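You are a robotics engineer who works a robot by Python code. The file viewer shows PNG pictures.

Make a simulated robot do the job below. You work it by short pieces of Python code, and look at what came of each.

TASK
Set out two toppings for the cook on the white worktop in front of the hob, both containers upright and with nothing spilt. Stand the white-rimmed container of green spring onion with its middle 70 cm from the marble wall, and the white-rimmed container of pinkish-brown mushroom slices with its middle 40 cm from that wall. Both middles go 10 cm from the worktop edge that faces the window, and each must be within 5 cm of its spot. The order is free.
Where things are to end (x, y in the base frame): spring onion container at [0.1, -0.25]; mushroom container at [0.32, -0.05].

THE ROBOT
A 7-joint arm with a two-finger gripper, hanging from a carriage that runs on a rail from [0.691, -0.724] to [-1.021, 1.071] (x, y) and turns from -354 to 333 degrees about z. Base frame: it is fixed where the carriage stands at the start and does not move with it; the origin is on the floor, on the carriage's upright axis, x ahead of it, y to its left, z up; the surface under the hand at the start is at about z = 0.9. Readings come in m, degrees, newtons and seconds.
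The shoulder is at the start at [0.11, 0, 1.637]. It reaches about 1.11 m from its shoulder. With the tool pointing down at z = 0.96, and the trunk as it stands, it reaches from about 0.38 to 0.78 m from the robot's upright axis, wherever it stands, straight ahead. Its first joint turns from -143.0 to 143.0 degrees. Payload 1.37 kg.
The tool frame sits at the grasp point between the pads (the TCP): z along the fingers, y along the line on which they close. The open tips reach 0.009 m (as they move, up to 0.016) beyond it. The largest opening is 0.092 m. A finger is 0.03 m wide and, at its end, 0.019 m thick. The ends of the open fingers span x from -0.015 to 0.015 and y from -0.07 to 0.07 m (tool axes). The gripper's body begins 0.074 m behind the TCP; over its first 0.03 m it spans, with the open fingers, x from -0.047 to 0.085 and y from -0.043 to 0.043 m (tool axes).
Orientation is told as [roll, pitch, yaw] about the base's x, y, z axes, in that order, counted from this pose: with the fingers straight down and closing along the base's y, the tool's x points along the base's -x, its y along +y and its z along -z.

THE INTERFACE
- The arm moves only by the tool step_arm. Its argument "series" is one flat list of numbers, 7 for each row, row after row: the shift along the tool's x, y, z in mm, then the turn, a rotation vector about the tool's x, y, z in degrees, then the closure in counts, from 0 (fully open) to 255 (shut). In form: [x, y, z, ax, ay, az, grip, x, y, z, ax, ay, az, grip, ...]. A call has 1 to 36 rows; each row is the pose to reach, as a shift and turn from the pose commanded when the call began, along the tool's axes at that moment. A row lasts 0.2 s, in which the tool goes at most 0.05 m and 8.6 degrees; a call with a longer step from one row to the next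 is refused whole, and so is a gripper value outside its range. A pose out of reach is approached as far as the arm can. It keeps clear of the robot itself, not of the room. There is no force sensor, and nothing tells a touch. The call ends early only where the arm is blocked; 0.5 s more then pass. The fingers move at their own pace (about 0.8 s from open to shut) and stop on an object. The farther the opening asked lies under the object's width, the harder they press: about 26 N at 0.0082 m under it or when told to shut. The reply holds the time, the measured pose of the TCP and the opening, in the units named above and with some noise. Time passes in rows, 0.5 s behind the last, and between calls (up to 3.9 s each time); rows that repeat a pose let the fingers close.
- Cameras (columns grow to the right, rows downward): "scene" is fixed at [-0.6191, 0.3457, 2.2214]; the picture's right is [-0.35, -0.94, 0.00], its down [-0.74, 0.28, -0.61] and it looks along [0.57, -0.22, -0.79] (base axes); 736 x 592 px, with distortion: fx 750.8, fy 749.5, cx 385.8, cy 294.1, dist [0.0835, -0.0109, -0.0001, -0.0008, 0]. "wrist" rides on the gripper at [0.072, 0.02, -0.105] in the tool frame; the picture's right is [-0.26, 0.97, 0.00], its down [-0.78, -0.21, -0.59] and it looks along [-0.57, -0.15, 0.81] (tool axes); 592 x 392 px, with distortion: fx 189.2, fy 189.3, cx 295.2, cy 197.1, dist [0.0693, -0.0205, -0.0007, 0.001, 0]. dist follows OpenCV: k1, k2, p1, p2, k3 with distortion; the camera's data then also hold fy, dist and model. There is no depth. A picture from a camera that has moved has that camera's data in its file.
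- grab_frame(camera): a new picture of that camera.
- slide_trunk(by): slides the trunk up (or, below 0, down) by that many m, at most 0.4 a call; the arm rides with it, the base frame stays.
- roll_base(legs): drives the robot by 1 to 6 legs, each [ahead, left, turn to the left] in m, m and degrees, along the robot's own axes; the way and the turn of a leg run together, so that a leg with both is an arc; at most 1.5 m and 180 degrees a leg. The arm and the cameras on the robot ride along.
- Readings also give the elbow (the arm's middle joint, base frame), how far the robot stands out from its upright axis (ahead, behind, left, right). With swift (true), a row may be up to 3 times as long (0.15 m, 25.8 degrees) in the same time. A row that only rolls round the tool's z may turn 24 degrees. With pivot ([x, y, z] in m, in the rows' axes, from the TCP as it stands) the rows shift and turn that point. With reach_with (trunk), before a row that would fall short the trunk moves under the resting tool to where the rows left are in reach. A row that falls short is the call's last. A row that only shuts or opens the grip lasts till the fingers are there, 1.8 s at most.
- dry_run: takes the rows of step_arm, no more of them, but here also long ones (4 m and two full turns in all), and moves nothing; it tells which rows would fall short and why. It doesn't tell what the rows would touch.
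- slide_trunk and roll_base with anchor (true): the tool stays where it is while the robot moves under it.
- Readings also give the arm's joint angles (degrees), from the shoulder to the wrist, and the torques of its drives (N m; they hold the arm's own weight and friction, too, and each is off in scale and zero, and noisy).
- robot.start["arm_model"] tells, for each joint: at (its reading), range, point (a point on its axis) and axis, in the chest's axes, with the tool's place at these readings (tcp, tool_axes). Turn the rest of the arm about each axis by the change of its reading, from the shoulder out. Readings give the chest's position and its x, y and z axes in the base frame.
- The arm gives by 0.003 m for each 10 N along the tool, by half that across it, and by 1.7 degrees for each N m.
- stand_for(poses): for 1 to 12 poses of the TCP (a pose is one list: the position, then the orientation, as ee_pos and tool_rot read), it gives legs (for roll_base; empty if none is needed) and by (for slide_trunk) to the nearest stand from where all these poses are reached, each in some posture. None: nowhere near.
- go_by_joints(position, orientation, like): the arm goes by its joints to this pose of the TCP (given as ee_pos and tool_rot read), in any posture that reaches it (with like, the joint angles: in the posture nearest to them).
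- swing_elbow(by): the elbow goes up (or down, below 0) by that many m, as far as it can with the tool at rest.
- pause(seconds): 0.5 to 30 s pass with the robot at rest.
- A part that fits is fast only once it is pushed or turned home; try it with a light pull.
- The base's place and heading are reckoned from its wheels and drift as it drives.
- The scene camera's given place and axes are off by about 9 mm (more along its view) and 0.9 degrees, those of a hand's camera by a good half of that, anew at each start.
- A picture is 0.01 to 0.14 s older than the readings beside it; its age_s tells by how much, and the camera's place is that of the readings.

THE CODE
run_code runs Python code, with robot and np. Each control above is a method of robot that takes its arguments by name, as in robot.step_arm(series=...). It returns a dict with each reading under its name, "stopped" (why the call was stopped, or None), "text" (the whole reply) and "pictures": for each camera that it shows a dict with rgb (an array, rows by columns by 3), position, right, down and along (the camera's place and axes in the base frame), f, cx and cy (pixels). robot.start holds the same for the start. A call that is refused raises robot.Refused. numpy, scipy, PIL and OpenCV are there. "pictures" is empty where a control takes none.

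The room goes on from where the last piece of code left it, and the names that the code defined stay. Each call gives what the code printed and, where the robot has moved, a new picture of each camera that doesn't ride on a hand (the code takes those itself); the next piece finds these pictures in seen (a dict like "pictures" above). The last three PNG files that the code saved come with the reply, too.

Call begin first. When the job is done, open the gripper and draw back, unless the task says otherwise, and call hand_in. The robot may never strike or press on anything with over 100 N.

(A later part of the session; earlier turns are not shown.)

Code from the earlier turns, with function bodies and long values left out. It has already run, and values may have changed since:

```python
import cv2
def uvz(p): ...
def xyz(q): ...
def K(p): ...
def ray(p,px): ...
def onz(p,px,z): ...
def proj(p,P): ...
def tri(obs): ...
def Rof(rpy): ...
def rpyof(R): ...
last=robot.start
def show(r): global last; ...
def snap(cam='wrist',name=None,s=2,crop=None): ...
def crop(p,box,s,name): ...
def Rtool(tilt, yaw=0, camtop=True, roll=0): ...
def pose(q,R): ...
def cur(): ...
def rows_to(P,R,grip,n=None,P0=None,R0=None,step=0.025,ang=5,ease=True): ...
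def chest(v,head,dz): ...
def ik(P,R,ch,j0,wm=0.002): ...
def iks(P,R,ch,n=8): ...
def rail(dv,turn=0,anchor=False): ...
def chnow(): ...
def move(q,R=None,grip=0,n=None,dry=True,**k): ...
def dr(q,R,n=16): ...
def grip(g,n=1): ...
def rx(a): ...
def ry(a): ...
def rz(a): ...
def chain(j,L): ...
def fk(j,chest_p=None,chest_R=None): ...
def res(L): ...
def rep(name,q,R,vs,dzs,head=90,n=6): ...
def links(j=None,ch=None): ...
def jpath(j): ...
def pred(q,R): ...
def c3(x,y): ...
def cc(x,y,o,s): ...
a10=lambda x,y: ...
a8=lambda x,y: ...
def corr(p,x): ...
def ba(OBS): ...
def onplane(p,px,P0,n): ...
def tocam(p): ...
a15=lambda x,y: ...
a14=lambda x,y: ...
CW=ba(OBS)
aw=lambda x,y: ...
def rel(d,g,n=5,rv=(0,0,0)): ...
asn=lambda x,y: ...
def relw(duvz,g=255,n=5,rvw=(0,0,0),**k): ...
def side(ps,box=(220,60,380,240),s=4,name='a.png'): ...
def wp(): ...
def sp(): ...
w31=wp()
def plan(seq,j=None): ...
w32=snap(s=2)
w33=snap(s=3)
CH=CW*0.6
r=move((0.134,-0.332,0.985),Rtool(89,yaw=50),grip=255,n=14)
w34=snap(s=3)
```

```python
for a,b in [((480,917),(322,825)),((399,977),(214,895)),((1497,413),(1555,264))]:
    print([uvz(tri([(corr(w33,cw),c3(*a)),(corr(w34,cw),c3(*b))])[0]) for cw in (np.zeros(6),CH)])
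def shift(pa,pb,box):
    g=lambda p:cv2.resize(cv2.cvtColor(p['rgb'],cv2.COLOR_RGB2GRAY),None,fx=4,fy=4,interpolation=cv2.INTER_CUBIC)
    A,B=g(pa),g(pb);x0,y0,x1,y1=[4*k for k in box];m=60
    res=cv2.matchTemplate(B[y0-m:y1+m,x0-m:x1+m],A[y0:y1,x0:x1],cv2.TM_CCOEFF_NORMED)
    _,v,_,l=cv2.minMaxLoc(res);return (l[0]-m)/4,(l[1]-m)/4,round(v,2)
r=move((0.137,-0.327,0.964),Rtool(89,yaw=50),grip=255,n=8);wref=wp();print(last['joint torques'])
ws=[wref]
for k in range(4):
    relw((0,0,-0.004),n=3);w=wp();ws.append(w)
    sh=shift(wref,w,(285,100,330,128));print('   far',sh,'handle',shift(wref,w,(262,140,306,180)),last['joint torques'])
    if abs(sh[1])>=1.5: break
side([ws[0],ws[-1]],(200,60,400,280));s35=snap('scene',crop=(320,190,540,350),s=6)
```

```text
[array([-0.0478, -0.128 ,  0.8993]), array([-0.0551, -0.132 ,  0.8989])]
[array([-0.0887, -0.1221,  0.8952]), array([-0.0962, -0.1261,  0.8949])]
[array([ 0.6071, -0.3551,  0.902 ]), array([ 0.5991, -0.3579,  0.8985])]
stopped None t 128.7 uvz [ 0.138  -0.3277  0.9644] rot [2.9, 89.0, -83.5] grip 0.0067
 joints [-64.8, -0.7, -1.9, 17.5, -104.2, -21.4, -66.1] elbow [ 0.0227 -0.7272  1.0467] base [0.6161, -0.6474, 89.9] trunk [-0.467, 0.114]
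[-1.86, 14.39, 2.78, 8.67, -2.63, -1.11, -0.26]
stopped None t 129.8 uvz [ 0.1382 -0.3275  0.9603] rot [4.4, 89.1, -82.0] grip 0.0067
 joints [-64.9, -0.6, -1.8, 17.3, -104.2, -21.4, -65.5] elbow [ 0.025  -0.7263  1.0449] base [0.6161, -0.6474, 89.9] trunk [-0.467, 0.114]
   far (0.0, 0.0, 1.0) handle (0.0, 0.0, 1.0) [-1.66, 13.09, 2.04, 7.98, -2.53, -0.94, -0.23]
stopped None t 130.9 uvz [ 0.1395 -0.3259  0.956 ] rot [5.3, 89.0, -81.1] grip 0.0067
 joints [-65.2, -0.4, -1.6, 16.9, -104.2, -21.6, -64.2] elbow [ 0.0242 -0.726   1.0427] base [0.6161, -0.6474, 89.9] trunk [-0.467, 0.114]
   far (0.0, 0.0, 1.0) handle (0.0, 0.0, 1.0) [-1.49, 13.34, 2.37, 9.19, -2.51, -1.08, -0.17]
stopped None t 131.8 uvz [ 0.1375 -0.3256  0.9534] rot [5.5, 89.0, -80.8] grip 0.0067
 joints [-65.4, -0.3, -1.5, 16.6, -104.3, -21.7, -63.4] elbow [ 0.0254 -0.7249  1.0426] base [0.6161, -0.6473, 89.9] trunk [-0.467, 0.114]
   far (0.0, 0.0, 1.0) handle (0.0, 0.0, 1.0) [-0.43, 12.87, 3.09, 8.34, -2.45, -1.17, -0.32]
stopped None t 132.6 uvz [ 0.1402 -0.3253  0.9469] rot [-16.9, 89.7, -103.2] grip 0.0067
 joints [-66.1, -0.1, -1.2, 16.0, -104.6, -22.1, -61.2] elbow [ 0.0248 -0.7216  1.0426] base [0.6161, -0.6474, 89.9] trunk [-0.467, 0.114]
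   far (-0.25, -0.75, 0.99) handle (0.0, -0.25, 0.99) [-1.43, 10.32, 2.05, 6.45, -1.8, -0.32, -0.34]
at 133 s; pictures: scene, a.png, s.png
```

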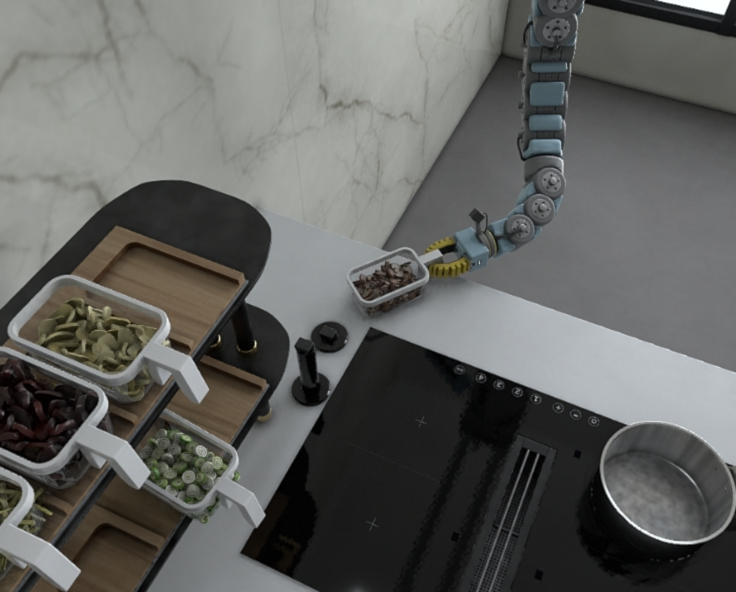

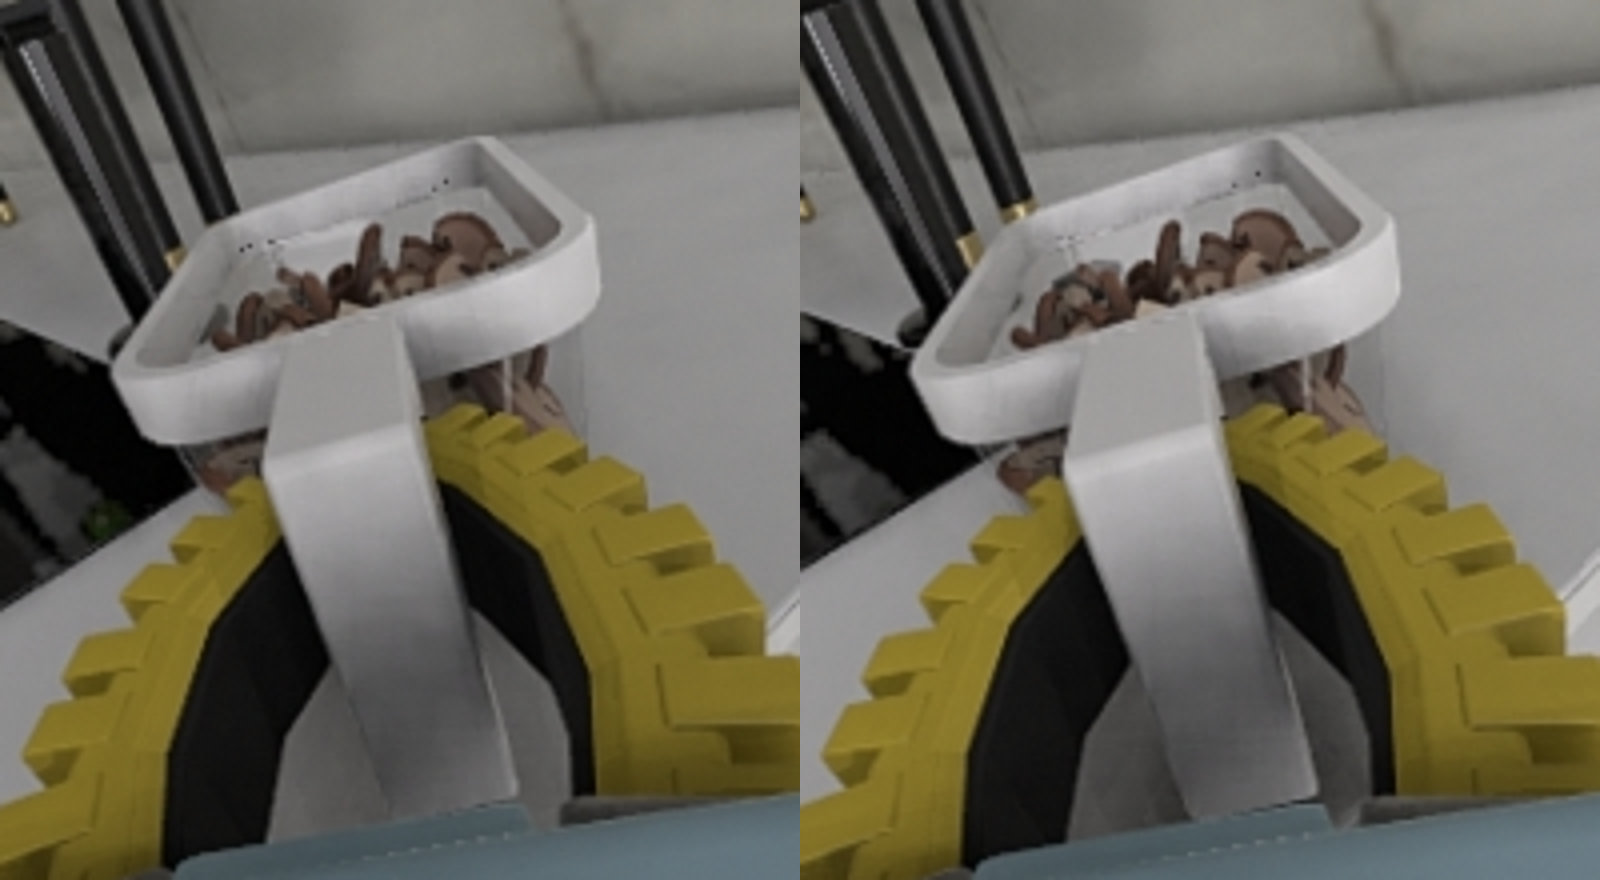

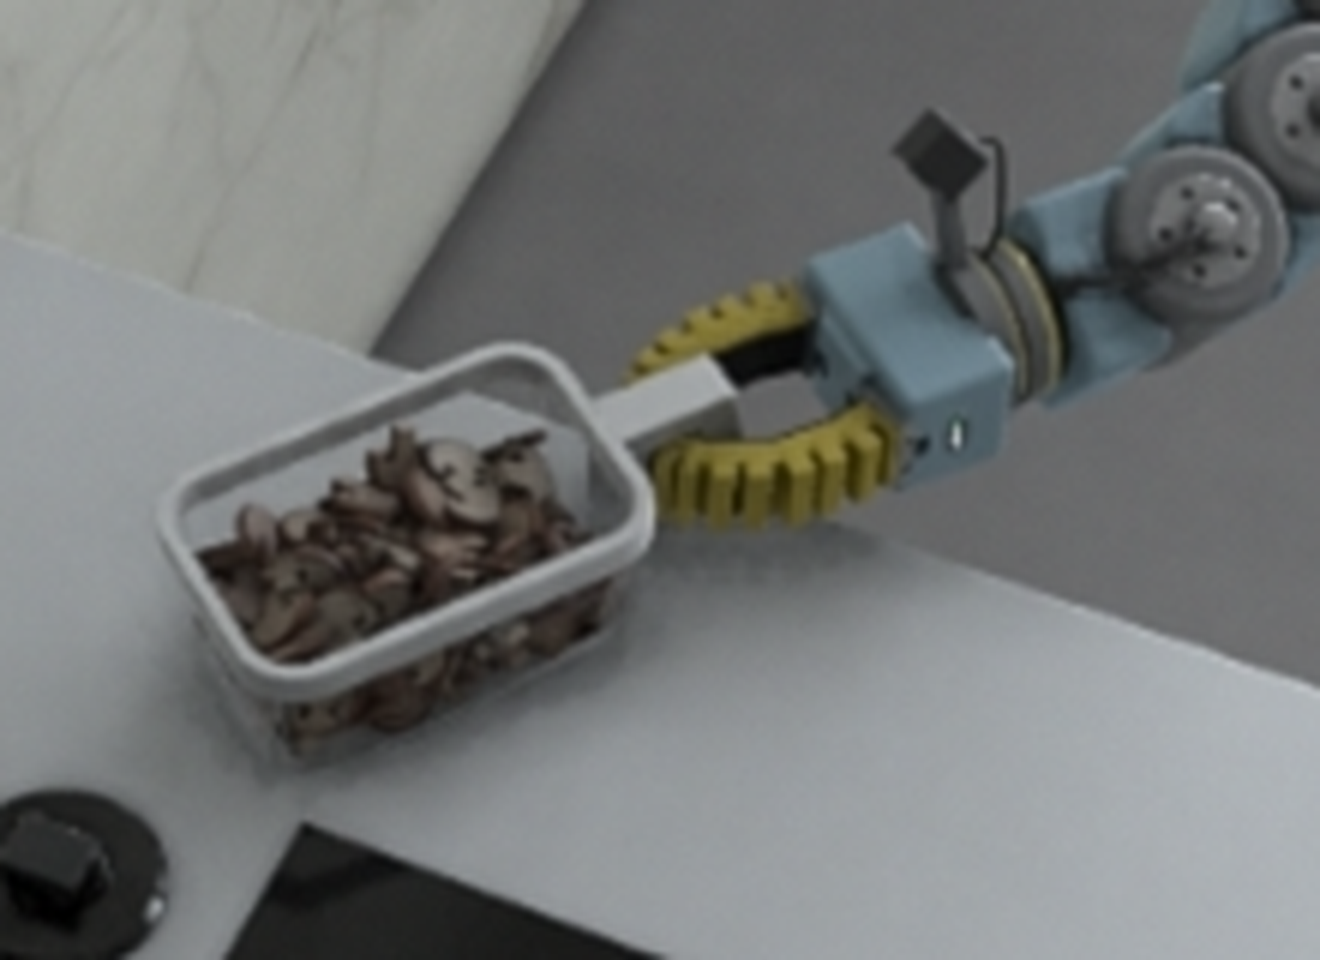

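```python
relw((0,0,-0.002),n=3);w=wp();print('   far',shift(wref,w,(285,100,330,128)),'handle',shift(wref,w,(262,140,306,180)),last['joint torques'])
rows=[]
for g,b in [(243,0),(232,0),(221,-1),(210,-3),(199,-5),(188,-5),(175,-5),(155,-5),(135,-5),(135,-5)]: rows+=[0,0,b,0,0,0,g]
r=robot.step_arm(series=rows);show(r)
w36=wp();side([w,w36],(200,60,400,280));s36=snap('scene',crop=(320,190,540,350),s=6)
```

```text
stopped None t 133.3 uvz [ 0.1396 -0.3258  0.9464] rot [-16.7, 89.6, -103.0] grip 0.0067
 joints [-66.3, 0.0, -1.1, 15.9, -104.7, -22.1, -60.8] elbow [ 0.0263 -0.7244  1.0411] base [0.6161, -0.6473, 89.9] trunk [-0.467, 0.114]
   far (-0.5, -1.75, 0.98) handle (0.0, -0.75, 0.98) [-0.96, 9.06, 0.74, 5.08, -1.94, -0.33, -0.46]
stopped None t 136.1 uvz [ 0.1336 -0.3344  0.9455] rot [13.1, 89.1, -73.0] grip 0.044
 joints [-66.5, -0.4, -1.6, 16.3, -104.8, -22.2, -62.0] elbow [ 0.024  -0.7292  1.0418] base [0.6161, -0.6474, 89.9] trunk [-0.467, 0.114]
at 137 s; pictures: scene, a.png, s.png
```

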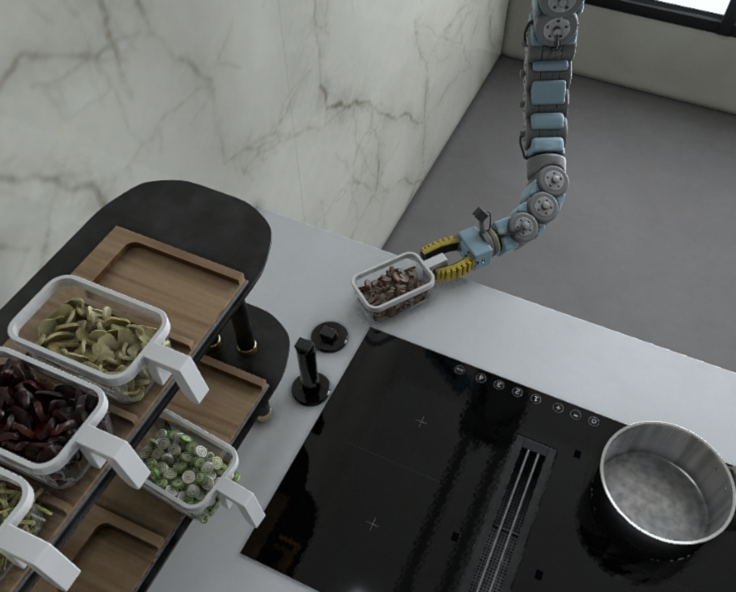

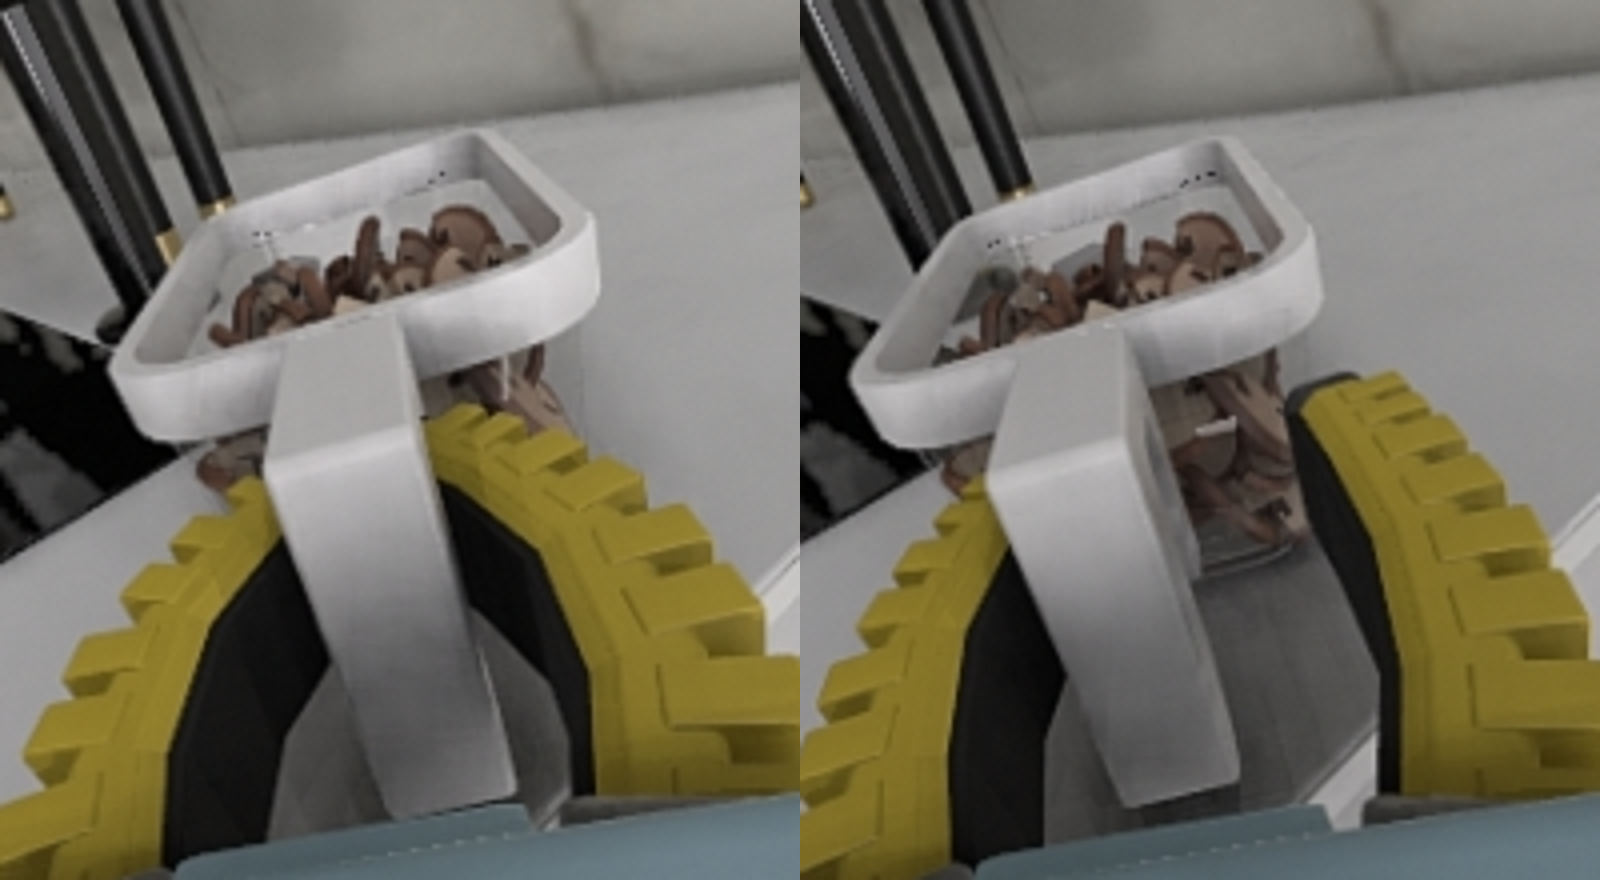

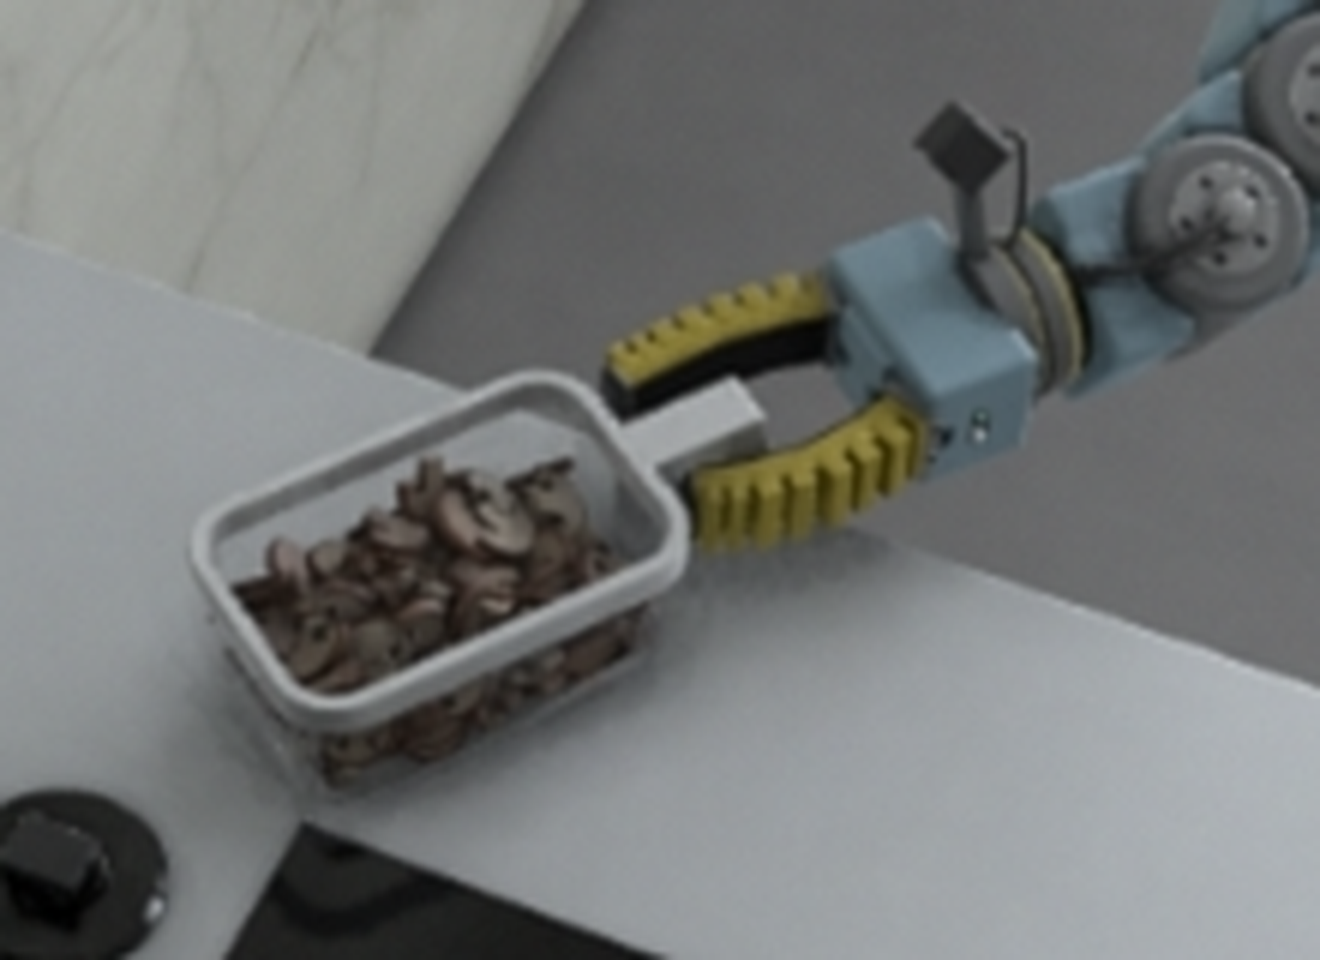

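```python
rel((-0.002,0,-0.003),135,n=3)
rel((0,-0.011,-0.001),135,n=4)
w37=wp();s37=sp()
side([w36,w37],(200,60,400,280));side([s36,s37],(330,210,490,340),5,'b.png')
```

```text
stopped None t 141.7 uvz [ 0.1318 -0.3344  0.9448] rot [12.7, 89.2, -73.5] grip 0.044
 joints [-66.8, -0.3, -1.6, 16.1, -104.9, -22.3, -61.6] elbow [ 0.0221 -0.7293  1.0418] base [0.6161, -0.6473, 89.9] trunk [-0.467, 0.114]
stopped None t 143.0 uvz [ 0.1243 -0.3269  0.9441] rot [12.5, 89.1, -73.8] grip 0.044
 joints [-67.1, 0.2, -1.9, 15.7, -105.0, -22.5, -61.7] elbow [ 0.016  -0.7218  1.0424] base [0.6161, -0.6474, 89.9] trunk [-0.467, 0.114]
at 143 s; pictures: scene, a.png, b.png
```

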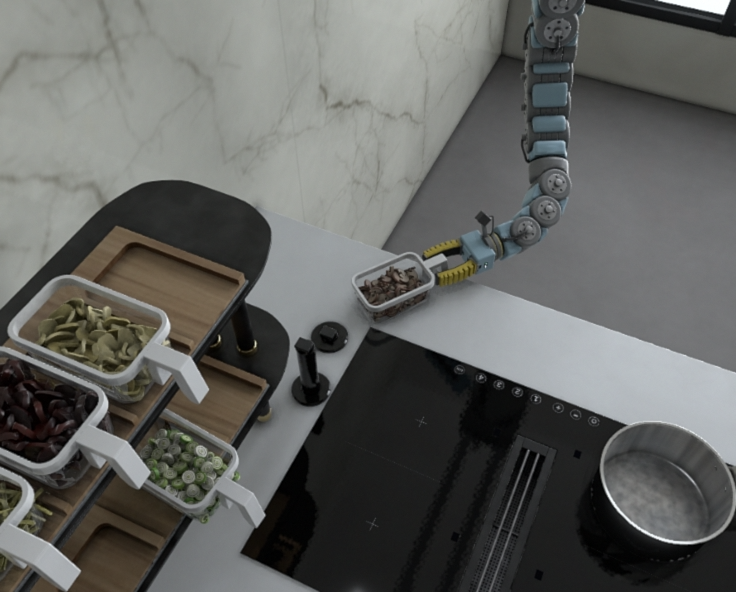

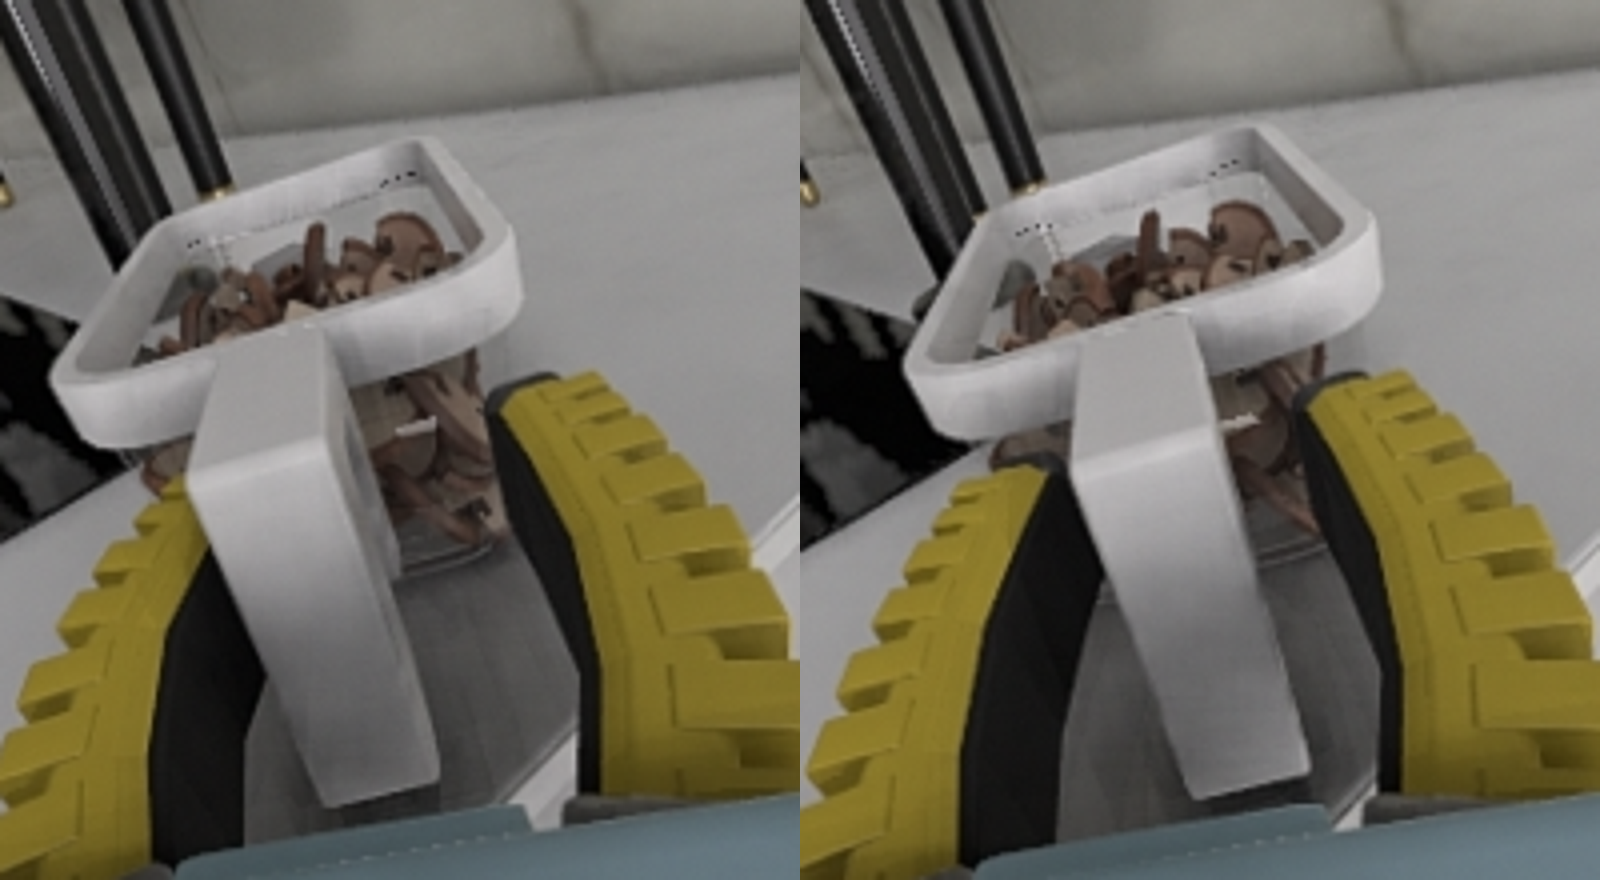

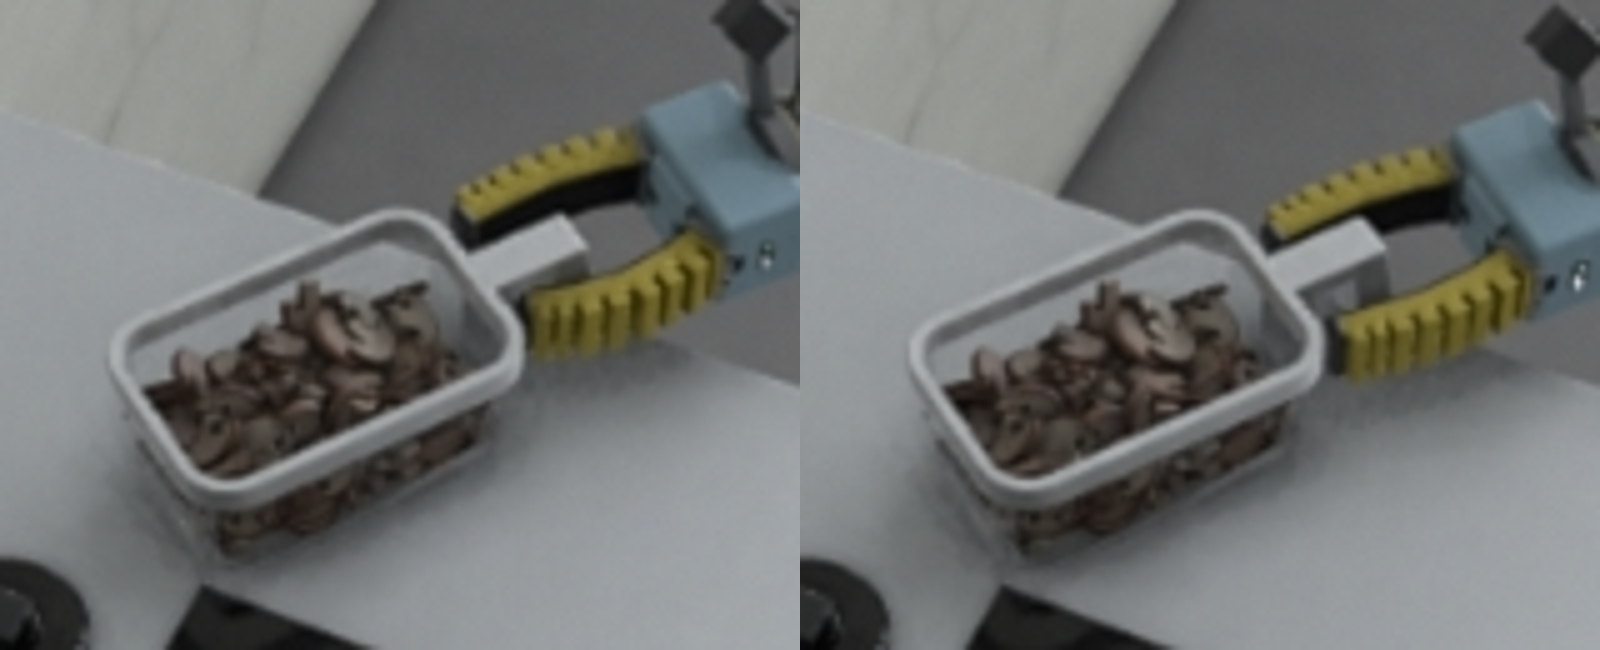

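```python
rel((0.002,0,-0.07),125,n=8)
r=move((0.10,-0.37,1.10),Rtool(70,yaw=50),grip=0,n=14)
w38=snap(s=3);s38=snap('scene',crop=(320,220,480,350),s=8)
```

```text
stopped None t 146.2 uvz [ 0.0799 -0.3798  0.9469] rot [12.1, 89.1, -74.0] grip 0.0481
 joints [-72.5, -1.4, -5.3, 16.9, -108.4, -24.8, -63.4] elbow [-0.0032 -0.7675  1.0451] base [0.6161, -0.6474, 89.9] trunk [-0.467, 0.114]
stopped None t 149.4 uvz [ 0.099  -0.3696  1.0999] rot [-0.3, 70.0, -87.0] grip 0.0919
 joints [-62.3, -4.2, -29.0, 31.1, -103.7, -13.2, -129.0] elbow [-0.1102 -0.77    1.1746] base [0.6161, -0.6474, 89.9] trunk [-0.467, 0.114]
at 149 s; pictures: scene, w.png, s.png
```

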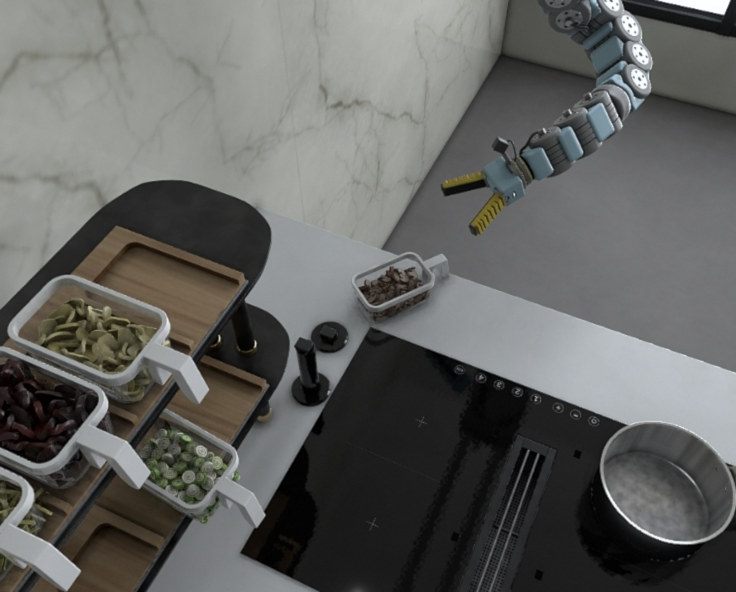

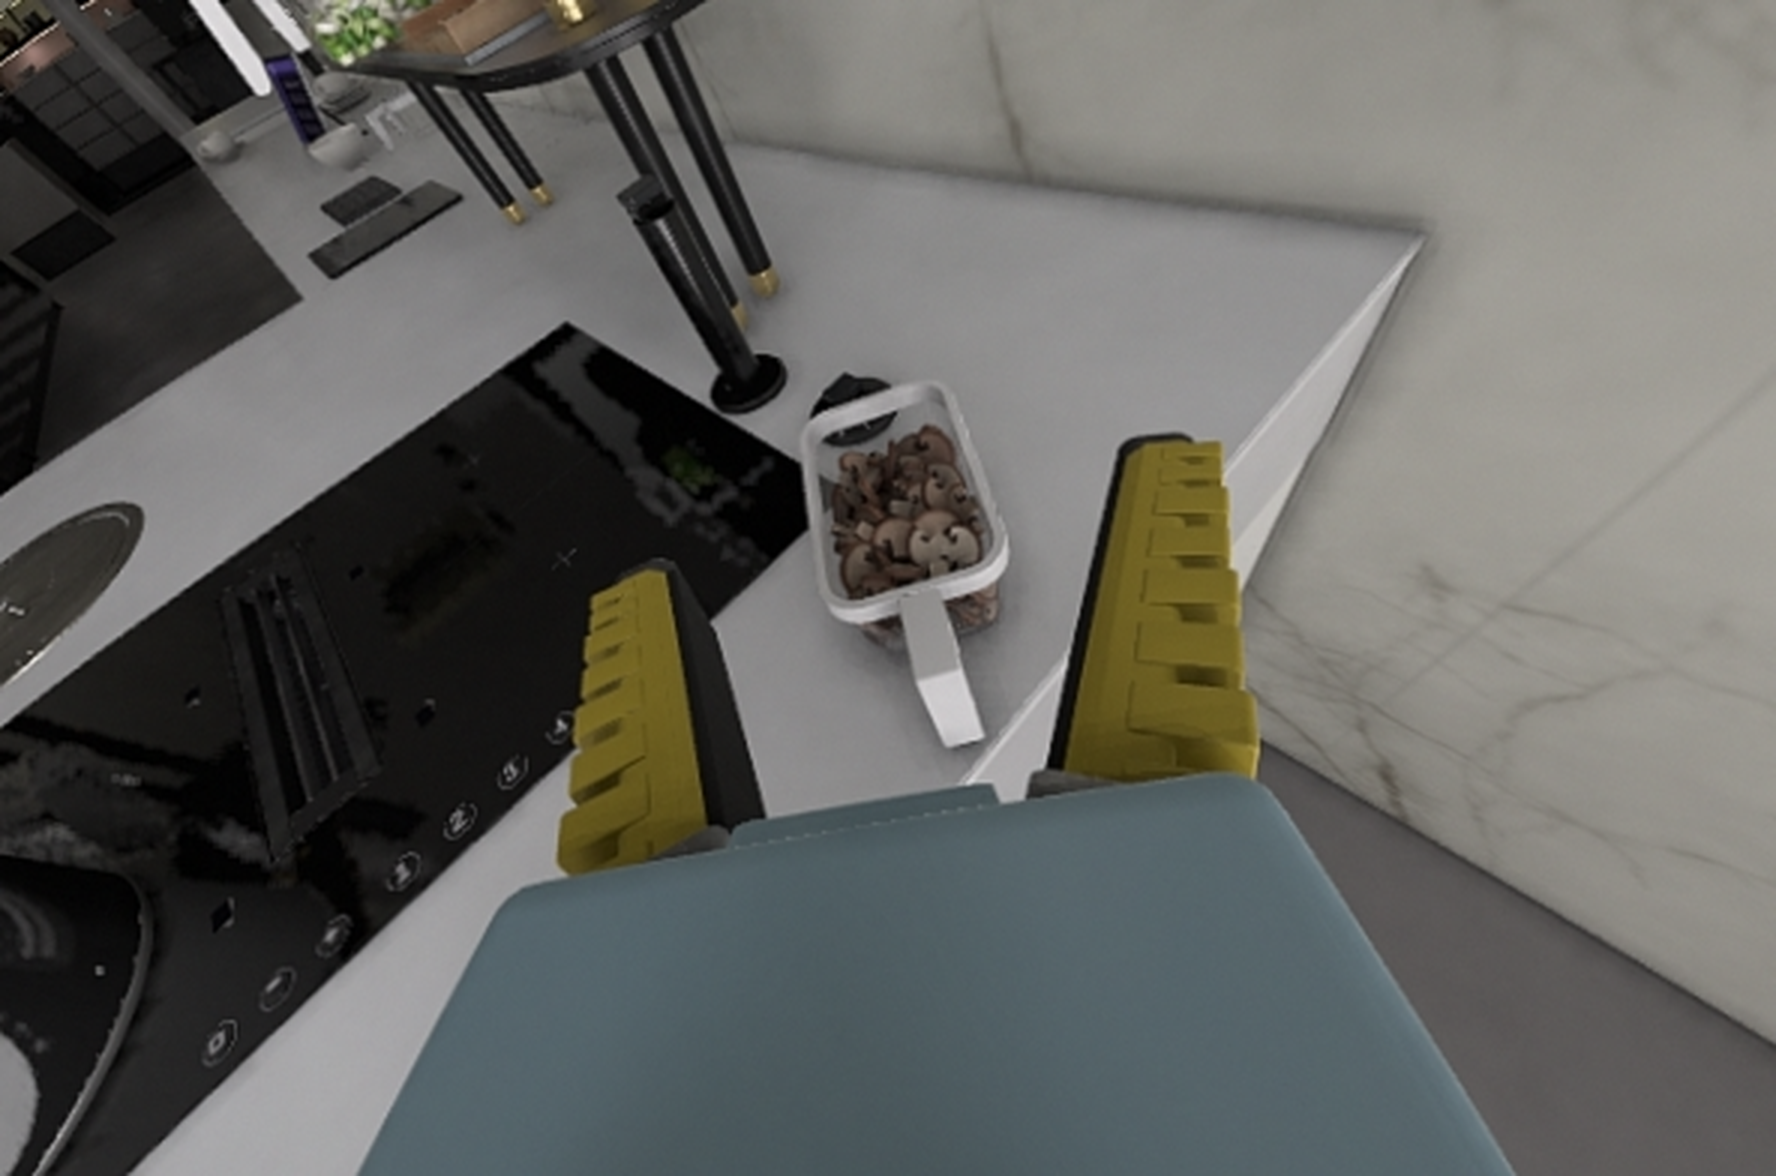

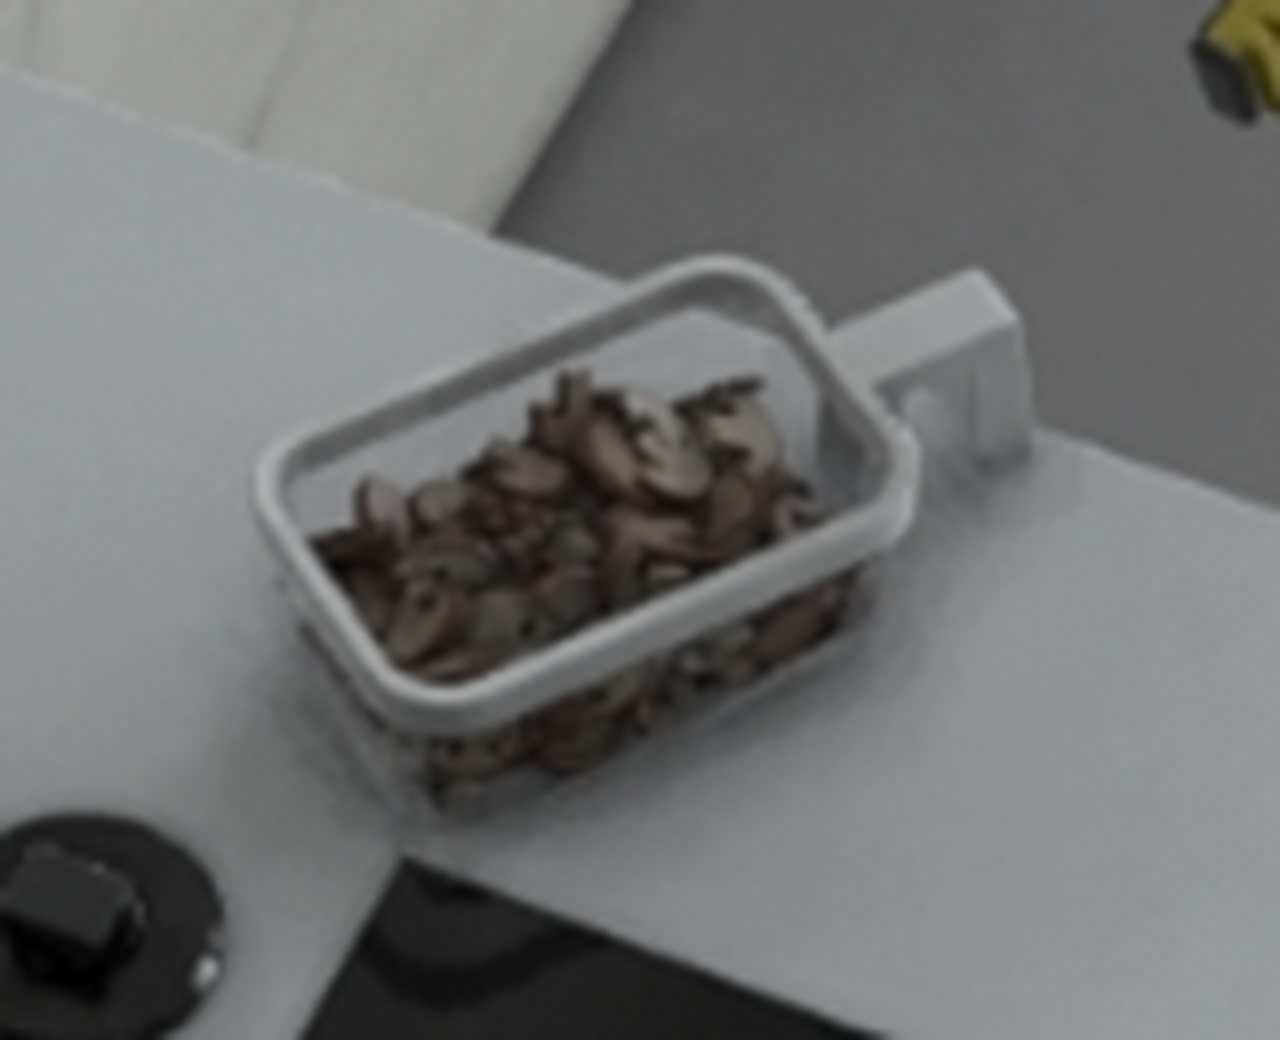

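```python
for cw in (np.zeros(6),CH):
    c=corr(w38,cw)
    pts=np.array([uvz(onz(c,c3(*a),0.975)) for a in [(808,422),(940,381),(1003,553),(835,604)]]);m=pts.mean(0)
    cor=uvz(onz(c,c3(1424,235),0.9));ed=uvz(onz(c,c3(990,742),0.9))
    print(pts[:,:2].round(3).tolist(),'mid',m,xyz(m),'wall',cor[0]-m[0],'edge',m[1]-ed[1])
a=lambda x,y:cc(x,y,(320,220),8)
m=np.mean([uvz(onz(s38,a(*p),0.975)) for p in [(258,470),(725,255),(915,480),(430,705)]],0);print('scene',m,xyz(m))
j0=np.array(last['joint angles'])
print('onion plan')
for vc,dz in ((-0.2,-0.05),(-0.15,-0.05),(-0.2,-0.12),(-0.12,0.0)):
    plan([(vc,90,dz,(0.08,0.39,1.19),Rtool(89,yaw=-8)),(vc,90,dz,(0.155,0.378,1.188),Rtool(89,yaw=-8)),(vc,90,dz,(0.08,0.385,1.23),Rtool(89,yaw=-8)),(vc,90,dz,(-0.02,0.32,1.23),Rtool(89,yaw=15))],np.array([-60,5,-15,22,-115,-32,-100.]));print()
```

```text
[[0.198, -0.154], [0.267, -0.207], [0.185, -0.322], [0.114, -0.272]] mid [ 0.1911 -0.2387  0.975 ] [ 0.3031 -0.0408  0.975 ] wall 0.4111602354170162 edge 0.11564639923585984
[[0.191, -0.157], [0.26, -0.211], [0.179, -0.325], [0.107, -0.275]] mid [ 0.1841 -0.242   0.975 ] [ 0.3003 -0.0481  0.975 ] wall 0.4067733151339369 edge 0.11576003808675003
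scene [ 0.2116 -0.2355  0.975 ] [ 0.3156 -0.0243  0.975 ]
onion plan
-0.2 90 -0.05 (0.08, 0.39, 1.19) [ -49.   12.  -21.   14. -125.  -39.  -98.] 0.293 [[0.04, -0.0, 1.26], [-0.05, 0.06, 1.19], [-0.13, 0.17, 1.17], [-0.19, 0.28, 1.19], [-0.18, 0.34, 1.19], [-0.12, 0.39, 1.2]]
-0.2 90 -0.05 (0.155, 0.378, 1.188) [ -42.   12.  -20.   14. -125.  -39.  -98.] 0.013 [[0.06, -0.0, 1.26], [-0.03, 0.07, 1.19], [-0.09, 0.19, 1.16], [-0.14, 0.31, 1.18], [-0.11, 0.37, 1.19], [-0.06, 0.41, 1.19]]
-0.2 90 -0.05 (0.08, 0.385, 1.23) [ -50.   12.  -21.   15. -129.  -39. -104.] 0.247 [[0.04, -0.0, 1.27], [-0.06, 0.07, 1.2], [-0.14, 0.17, 1.18], [-0.2, 0.28, 1.21], [-0.18, 0.35, 1.23], [-0.13, 0.39, 1.24]]
-0.2 90 -0.05 (-0.02, 0.32, 1.23) [ -74.    9.  -18.   20. -131.  -37. -111.] 0.0 [[0.01, -0.05, 1.25], [-0.1, -0.03, 1.17], [-0.2, 0.05, 1.15], [-0.27, 0.15, 1.2], [-0.27, 0.21, 1.22], [-0.23, 0.26, 1.23]]

-0.15 90 -0.05 (0.08, 0.39, 1.19) [ -44.    9.  -26.   15. -137.  -39.  -98.] 0.195 [[0.05, 0.02, 1.25], [-0.06, 0.08, 1.19], [-0.15, 0.18, 1.17], [-0.2, 0.29, 1.19], [-0.18, 0.36, 1.19], [-0.13, 0.4, 1.2]]
-0.15 90 -0.05 (0.155, 0.378, 1.188) [ -49.    9.  -18.   18. -127.  -38. -104.] 0.0 [[0.05, 0.02, 1.25], [-0.04, 0.08, 1.16], [-0.11, 0.19, 1.14], [-0.14, 0.32, 1.17], [-0.12, 0.38, 1.18], [-0.06, 0.41, 1.19]]
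-0.15 90 -0.05 (0.08, 0.385, 1.23) [ -46.   10.  -26.   16. -140.  -39. -104.] 0.145 [[0.04, 0.03, 1.26], [-0.07, 0.08, 1.19], [-0.15, 0.18, 1.18], [-0.2, 0.3, 1.21], [-0.18, 0.36, 1.23], [-0.13, 0.4, 1.24]]
-0.15 90 -0.05 (-0.02, 0.32, 1.23) [ -79.    8.  -20.   22. -136.  -37. -113.] 0.0 [[0.01, -0.02, 1.24], [-0.09, -0.02, 1.16], [-0.2, 0.05, 1.15], [-0.27, 0.15, 1.19], [-0.27, 0.21, 1.22], [-0.23, 0.26, 1.23]]

-0.2 90 -0.12 (0.08, 0.39, 1.19) [ -51.   13.  -20.   15. -129.  -39. -108.] 0.23 [[0.04, 0.01, 1.2], [-0.06, 0.08, 1.13], [-0.14, 0.18, 1.12], [-0.2, 0.29, 1.16], [-0.18, 0.35, 1.18], [-0.13, 0.39, 1.19]]
-0.2 90 -0.12 (0.155, 0.378, 1.188) [ -51.   13.  -15.   17. -123.  -38. -111.] 0.0 [[0.04, 0.01, 1.2], [-0.04, 0.09, 1.12], [-0.1, 0.2, 1.11], [-0.14, 0.32, 1.15], [-0.12, 0.38, 1.18], [-0.06, 0.41, 1.19]]
-0.2 90 -0.12 (0.08, 0.385, 1.23) [ -53.   14.  -19.   16. -131.  -39. -114.] 0.187 [[0.03, 0.01, 1.21], [-0.07, 0.08, 1.14], [-0.15, 0.19, 1.14], [-0.2, 0.3, 1.19], [-0.18, 0.36, 1.22], [-0.13, 0.39, 1.23]]
-0.2 90 -0.12 (-0.02, 0.32, 1.23) [ -77.   11.  -18.   22. -134.  -36. -122.] 0.0 [[-0.0, -0.04, 1.19], [-0.11, -0.01, 1.11], [-0.21, 0.07, 1.11], [-0.28, 0.16, 1.18], [-0.27, 0.22, 1.21], [-0.23, 0.26, 1.23]]

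-0.12 90 0.0 (0.08, 0.39, 1.19) [ -38.    6.  -30.   14. -142.  -39.  -89.] 0.185 [[0.05, 0.03, 1.29], [-0.06, 0.08, 1.23], [-0.15, 0.18, 1.21], [-0.2, 0.3, 1.21], [-0.18, 0.36, 1.2], [-0.13, 0.4, 1.2]]
-0.12 90 0.0 (0.155, 0.378, 1.188) [ -48.    7.  -19.   18. -128.  -38.  -97.] 0.0 [[0.05, 0.03, 1.29], [-0.04, 0.08, 1.2], [-0.11, 0.19, 1.17], [-0.14, 0.31, 1.18], [-0.12, 0.37, 1.19], [-0.06, 0.41, 1.19]]
-0.12 90 0.0 (0.08, 0.385, 1.23) [ -41.    7.  -30.   15. -145.  -39.  -95.] 0.131 [[0.05, 0.03, 1.3], [-0.07, 0.08, 1.24], [-0.15, 0.18, 1.22], [-0.2, 0.3, 1.23], [-0.18, 0.36, 1.24], [-0.13, 0.4, 1.24]]
-0.12 90 0.0 (-0.02, 0.32, 1.23) [ -79.    6.  -21.   22. -137.  -38. -105.] 0.0 [[0.02, -0.01, 1.29], [-0.08, -0.02, 1.2], [-0.19, 0.05, 1.18], [-0.27, 0.15, 1.21], [-0.27, 0.21, 1.22], [-0.23, 0.26, 1.23]]
at 149 s; pictures: none, as the robot has not moved
```

```python
for head in (170,215):
  for vc,dz in ((-0.12,-0.05),(-0.05,-0.05),(-0.18,-0.1)):
    plan([(vc,head,dz,(0.08,0.39,1.19),Rtool(89,yaw=-8)),(vc,head,dz,(0.155,0.378,1.188),Rtool(89,yaw=-8)),(vc,head,dz,(0.0,0.385,1.23),Rtool(89,yaw=0))],np.array([-60+head-90,5,-15,22,-115,-32,-100.]))
  plan([(-0.88,head,0,(-0.163,-0.33,0.945),Rtool(89,yaw=50)),(-0.88,head,0,(-0.21,-0.385,0.945),Rtool(89,yaw=50))],np.array([-70+head-90,0,-15,22,-115,-25,-80.]));print()
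```

```text
-0.12 170 -0.05 (0.08, 0.39, 1.19) [  34.    7.  -18.   22. -128.  -34. -108.] 0.0 [[-0.09, 0.04, 1.24], [-0.17, 0.09, 1.15], [-0.22, 0.21, 1.12], [-0.23, 0.34, 1.16], [-0.19, 0.39, 1.18], [-0.13, 0.42, 1.19]]
-0.12 170 -0.05 (0.155, 0.378, 1.188) [  40.    5.  -16.   24. -123.  -30. -111.] 0.0 [[-0.08, 0.03, 1.24], [-0.15, 0.09, 1.14], [-0.17, 0.21, 1.11], [-0.16, 0.33, 1.16], [-0.12, 0.38, 1.18], [-0.06, 0.41, 1.19]]
-0.12 170 -0.05 (0.0, 0.385, 1.23) [  20.    7.  -18.   24. -132.  -34. -115.] 0.0 [[-0.1, 0.03, 1.24], [-0.2, 0.07, 1.15], [-0.27, 0.18, 1.14], [-0.3, 0.29, 1.19], [-0.27, 0.35, 1.22], [-0.21, 0.38, 1.23]]
-0.05 170 -0.05 (0.08, 0.39, 1.19) [  27.    3.  -19.   26. -132.  -32. -111.] 0.0 [[-0.09, 0.07, 1.23], [-0.18, 0.1, 1.14], [-0.23, 0.22, 1.11], [-0.23, 0.34, 1.16], [-0.19, 0.39, 1.18], [-0.13, 0.42, 1.19]]
-0.05 170 -0.05 (0.155, 0.378, 1.188) [  35.    2.  -17.   28. -125.  -29. -114.] 0.0 [[-0.08, 0.06, 1.23], [-0.16, 0.1, 1.13], [-0.19, 0.23, 1.1], [-0.16, 0.34, 1.16], [-0.12, 0.39, 1.18], [-0.06, 0.41, 1.19]]
-0.05 170 -0.05 (0.0, 0.385, 1.23) [  12.    4.  -19.   28. -137.  -33. -118.] 0.0 [[-0.1, 0.07, 1.23], [-0.2, 0.08, 1.14], [-0.28, 0.18, 1.13], [-0.3, 0.3, 1.19], [-0.27, 0.35, 1.22], [-0.21, 0.38, 1.23]]
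-0.18 170 -0.1 (0.08, 0.39, 1.19) [  35.   11.  -16.   19. -124.  -35. -112.] 0.0 [[-0.08, 0.02, 1.21], [-0.16, 0.09, 1.12], [-0.21, 0.22, 1.11], [-0.22, 0.34, 1.16], [-0.19, 0.39, 1.18], [-0.13, 0.42, 1.19]]
-0.18 170 -0.1 (0.155, 0.378, 1.188) [  42.    9.  -15.   22. -121.  -32. -115.] 0.0 [[-0.07, 0.01, 1.2], [-0.13, 0.09, 1.11], [-0.16, 0.22, 1.1], [-0.16, 0.33, 1.15], [-0.12, 0.38, 1.18], [-0.06, 0.41, 1.19]]
-0.18 170 -0.1 (0.0, 0.385, 1.23) [  24.   11.  -17.   21. -128.  -35. -119.] 0.0 [[-0.11, 0.01, 1.21], [-0.2, 0.07, 1.12], [-0.26, 0.19, 1.12], [-0.29, 0.3, 1.19], [-0.27, 0.35, 1.22], [-0.21, 0.38, 1.23]]
-0.88 170 0 (-0.163, -0.33, 0.945) [  -4.    4.   -5.   12. -102.  -29.  -62.] 0.0 [[-0.1, -0.76, 1.28], [-0.14, -0.75, 1.15], [-0.22, -0.69, 1.05], [-0.3, -0.62, 0.99], [-0.32, -0.56, 0.97], [-0.3, -0.49, 0.95]]
-0.88 170 0 (-0.21, -0.385, 0.945) [  -5.    4.  -10.   12. -108.  -32.  -60.] 0.0 [[-0.1, -0.77, 1.28], [-0.16, -0.77, 1.16], [-0.25, -0.73, 1.06], [-0.34, -0.67, 1.0], [-0.36, -0.61, 0.97], [-0.35, -0.55, 0.95]]

-0.12 215 -0.05 (0.08, 0.39, 1.19) [  83.   10.  -13.   18. -116.  -34. -105.] 0.0 [[-0.12, 0.0, 1.25], [-0.18, 0.08, 1.16], [-0.21, 0.21, 1.14], [-0.23, 0.33, 1.17], [-0.19, 0.39, 1.18], [-0.13, 0.42, 1.19]]
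-0.12 215 -0.05 (0.155, 0.378, 1.188) [  88.    9.  -11.   20. -111.  -32. -108.] 0.0 [[-0.11, -0.01, 1.25], [-0.15, 0.08, 1.15], [-0.16, 0.21, 1.12], [-0.16, 0.33, 1.16], [-0.12, 0.38, 1.18], [-0.06, 0.41, 1.19]]
-0.12 215 -0.05 (0.0, 0.385, 1.23) [  74.    9.  -15.   21. -123.  -34. -113.] 0.0 [[-0.14, -0.01, 1.25], [-0.22, 0.06, 1.16], [-0.27, 0.18, 1.15], [-0.3, 0.29, 1.2], [-0.27, 0.35, 1.22], [-0.21, 0.38, 1.23]]
-0.05 215 -0.05 (0.08, 0.39, 1.19) [  82.    6.  -16.   23. -123.  -32. -110.] 0.0 [[-0.13, 0.03, 1.24], [-0.2, 0.1, 1.14], [-0.23, 0.22, 1.12], [-0.23, 0.34, 1.16], [-0.19, 0.39, 1.18], [-0.13, 0.42, 1.19]]
-0.05 215 -0.05 (0.155, 0.378, 1.188) [  88.    5.  -13.   24. -116.  -29. -113.] 0.0 [[-0.12, 0.03, 1.24], [-0.17, 0.09, 1.13], [-0.18, 0.22, 1.11], [-0.16, 0.34, 1.16], [-0.12, 0.39, 1.18], [-0.06, 0.41, 1.19]]
-0.05 215 -0.05 (0.0, 0.385, 1.23) [  69.    6.  -17.   25. -129.  -32. -117.] 0.0 [[-0.14, 0.02, 1.24], [-0.23, 0.07, 1.14], [-0.29, 0.18, 1.13], [-0.3, 0.3, 1.19], [-0.27, 0.35, 1.22], [-0.21, 0.38, 1.23]]
-0.18 215 -0.1 (0.08, 0.39, 1.19) [  79.   15.   -8.   16. -106.  -36. -107.] 0.0 [[-0.12, -0.02, 1.23], [-0.17, 0.08, 1.14], [-0.2, 0.21, 1.13], [-0.22, 0.33, 1.16], [-0.19, 0.39, 1.18], [-0.13, 0.42, 1.19]]
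-0.18 215 -0.1 (0.155, 0.378, 1.188) [  85.   13.   -7.   17. -104.  -33. -109.] 0.0 [[-0.11, -0.03, 1.22], [-0.13, 0.07, 1.13], [-0.15, 0.21, 1.12], [-0.15, 0.33, 1.16], [-0.12, 0.38, 1.18], [-0.06, 0.41, 1.19]]
-0.18 215 -0.1 (0.0, 0.385, 1.23) [  74.   14.  -12.   18. -116.  -35. -115.] 0.0 [[-0.14, -0.03, 1.22], [-0.21, 0.06, 1.14], [-0.26, 0.18, 1.14], [-0.29, 0.29, 1.19], [-0.27, 0.35, 1.22], [-0.21, 0.38, 1.23]]
-0.88 215 0 (-0.163, -0.33, 0.945) [ 38.   6.   2.  11. -91. -27. -59.] 0.0 [[-0.15, -0.82, 1.28], [-0.18, -0.77, 1.16], [-0.24, -0.7, 1.06], [-0.31, -0.62, 0.99], [-0.32, -0.56, 0.97], [-0.3, -0.49, 0.95]]
-0.88 215 0 (-0.21, -0.385, 0.945) [ 40.   5.  -4.  12. -99. -29. -61.] 0.0 [[-0.15, -0.83, 1.28], [-0.19, -0.81, 1.15], [-0.26, -0.75, 1.06], [-0.35, -0.67, 0.99], [-0.36, -0.61, 0.97], [-0.35, -0.55, 0.95]]
at 149 s; pictures: none, as the robot has not moved
```

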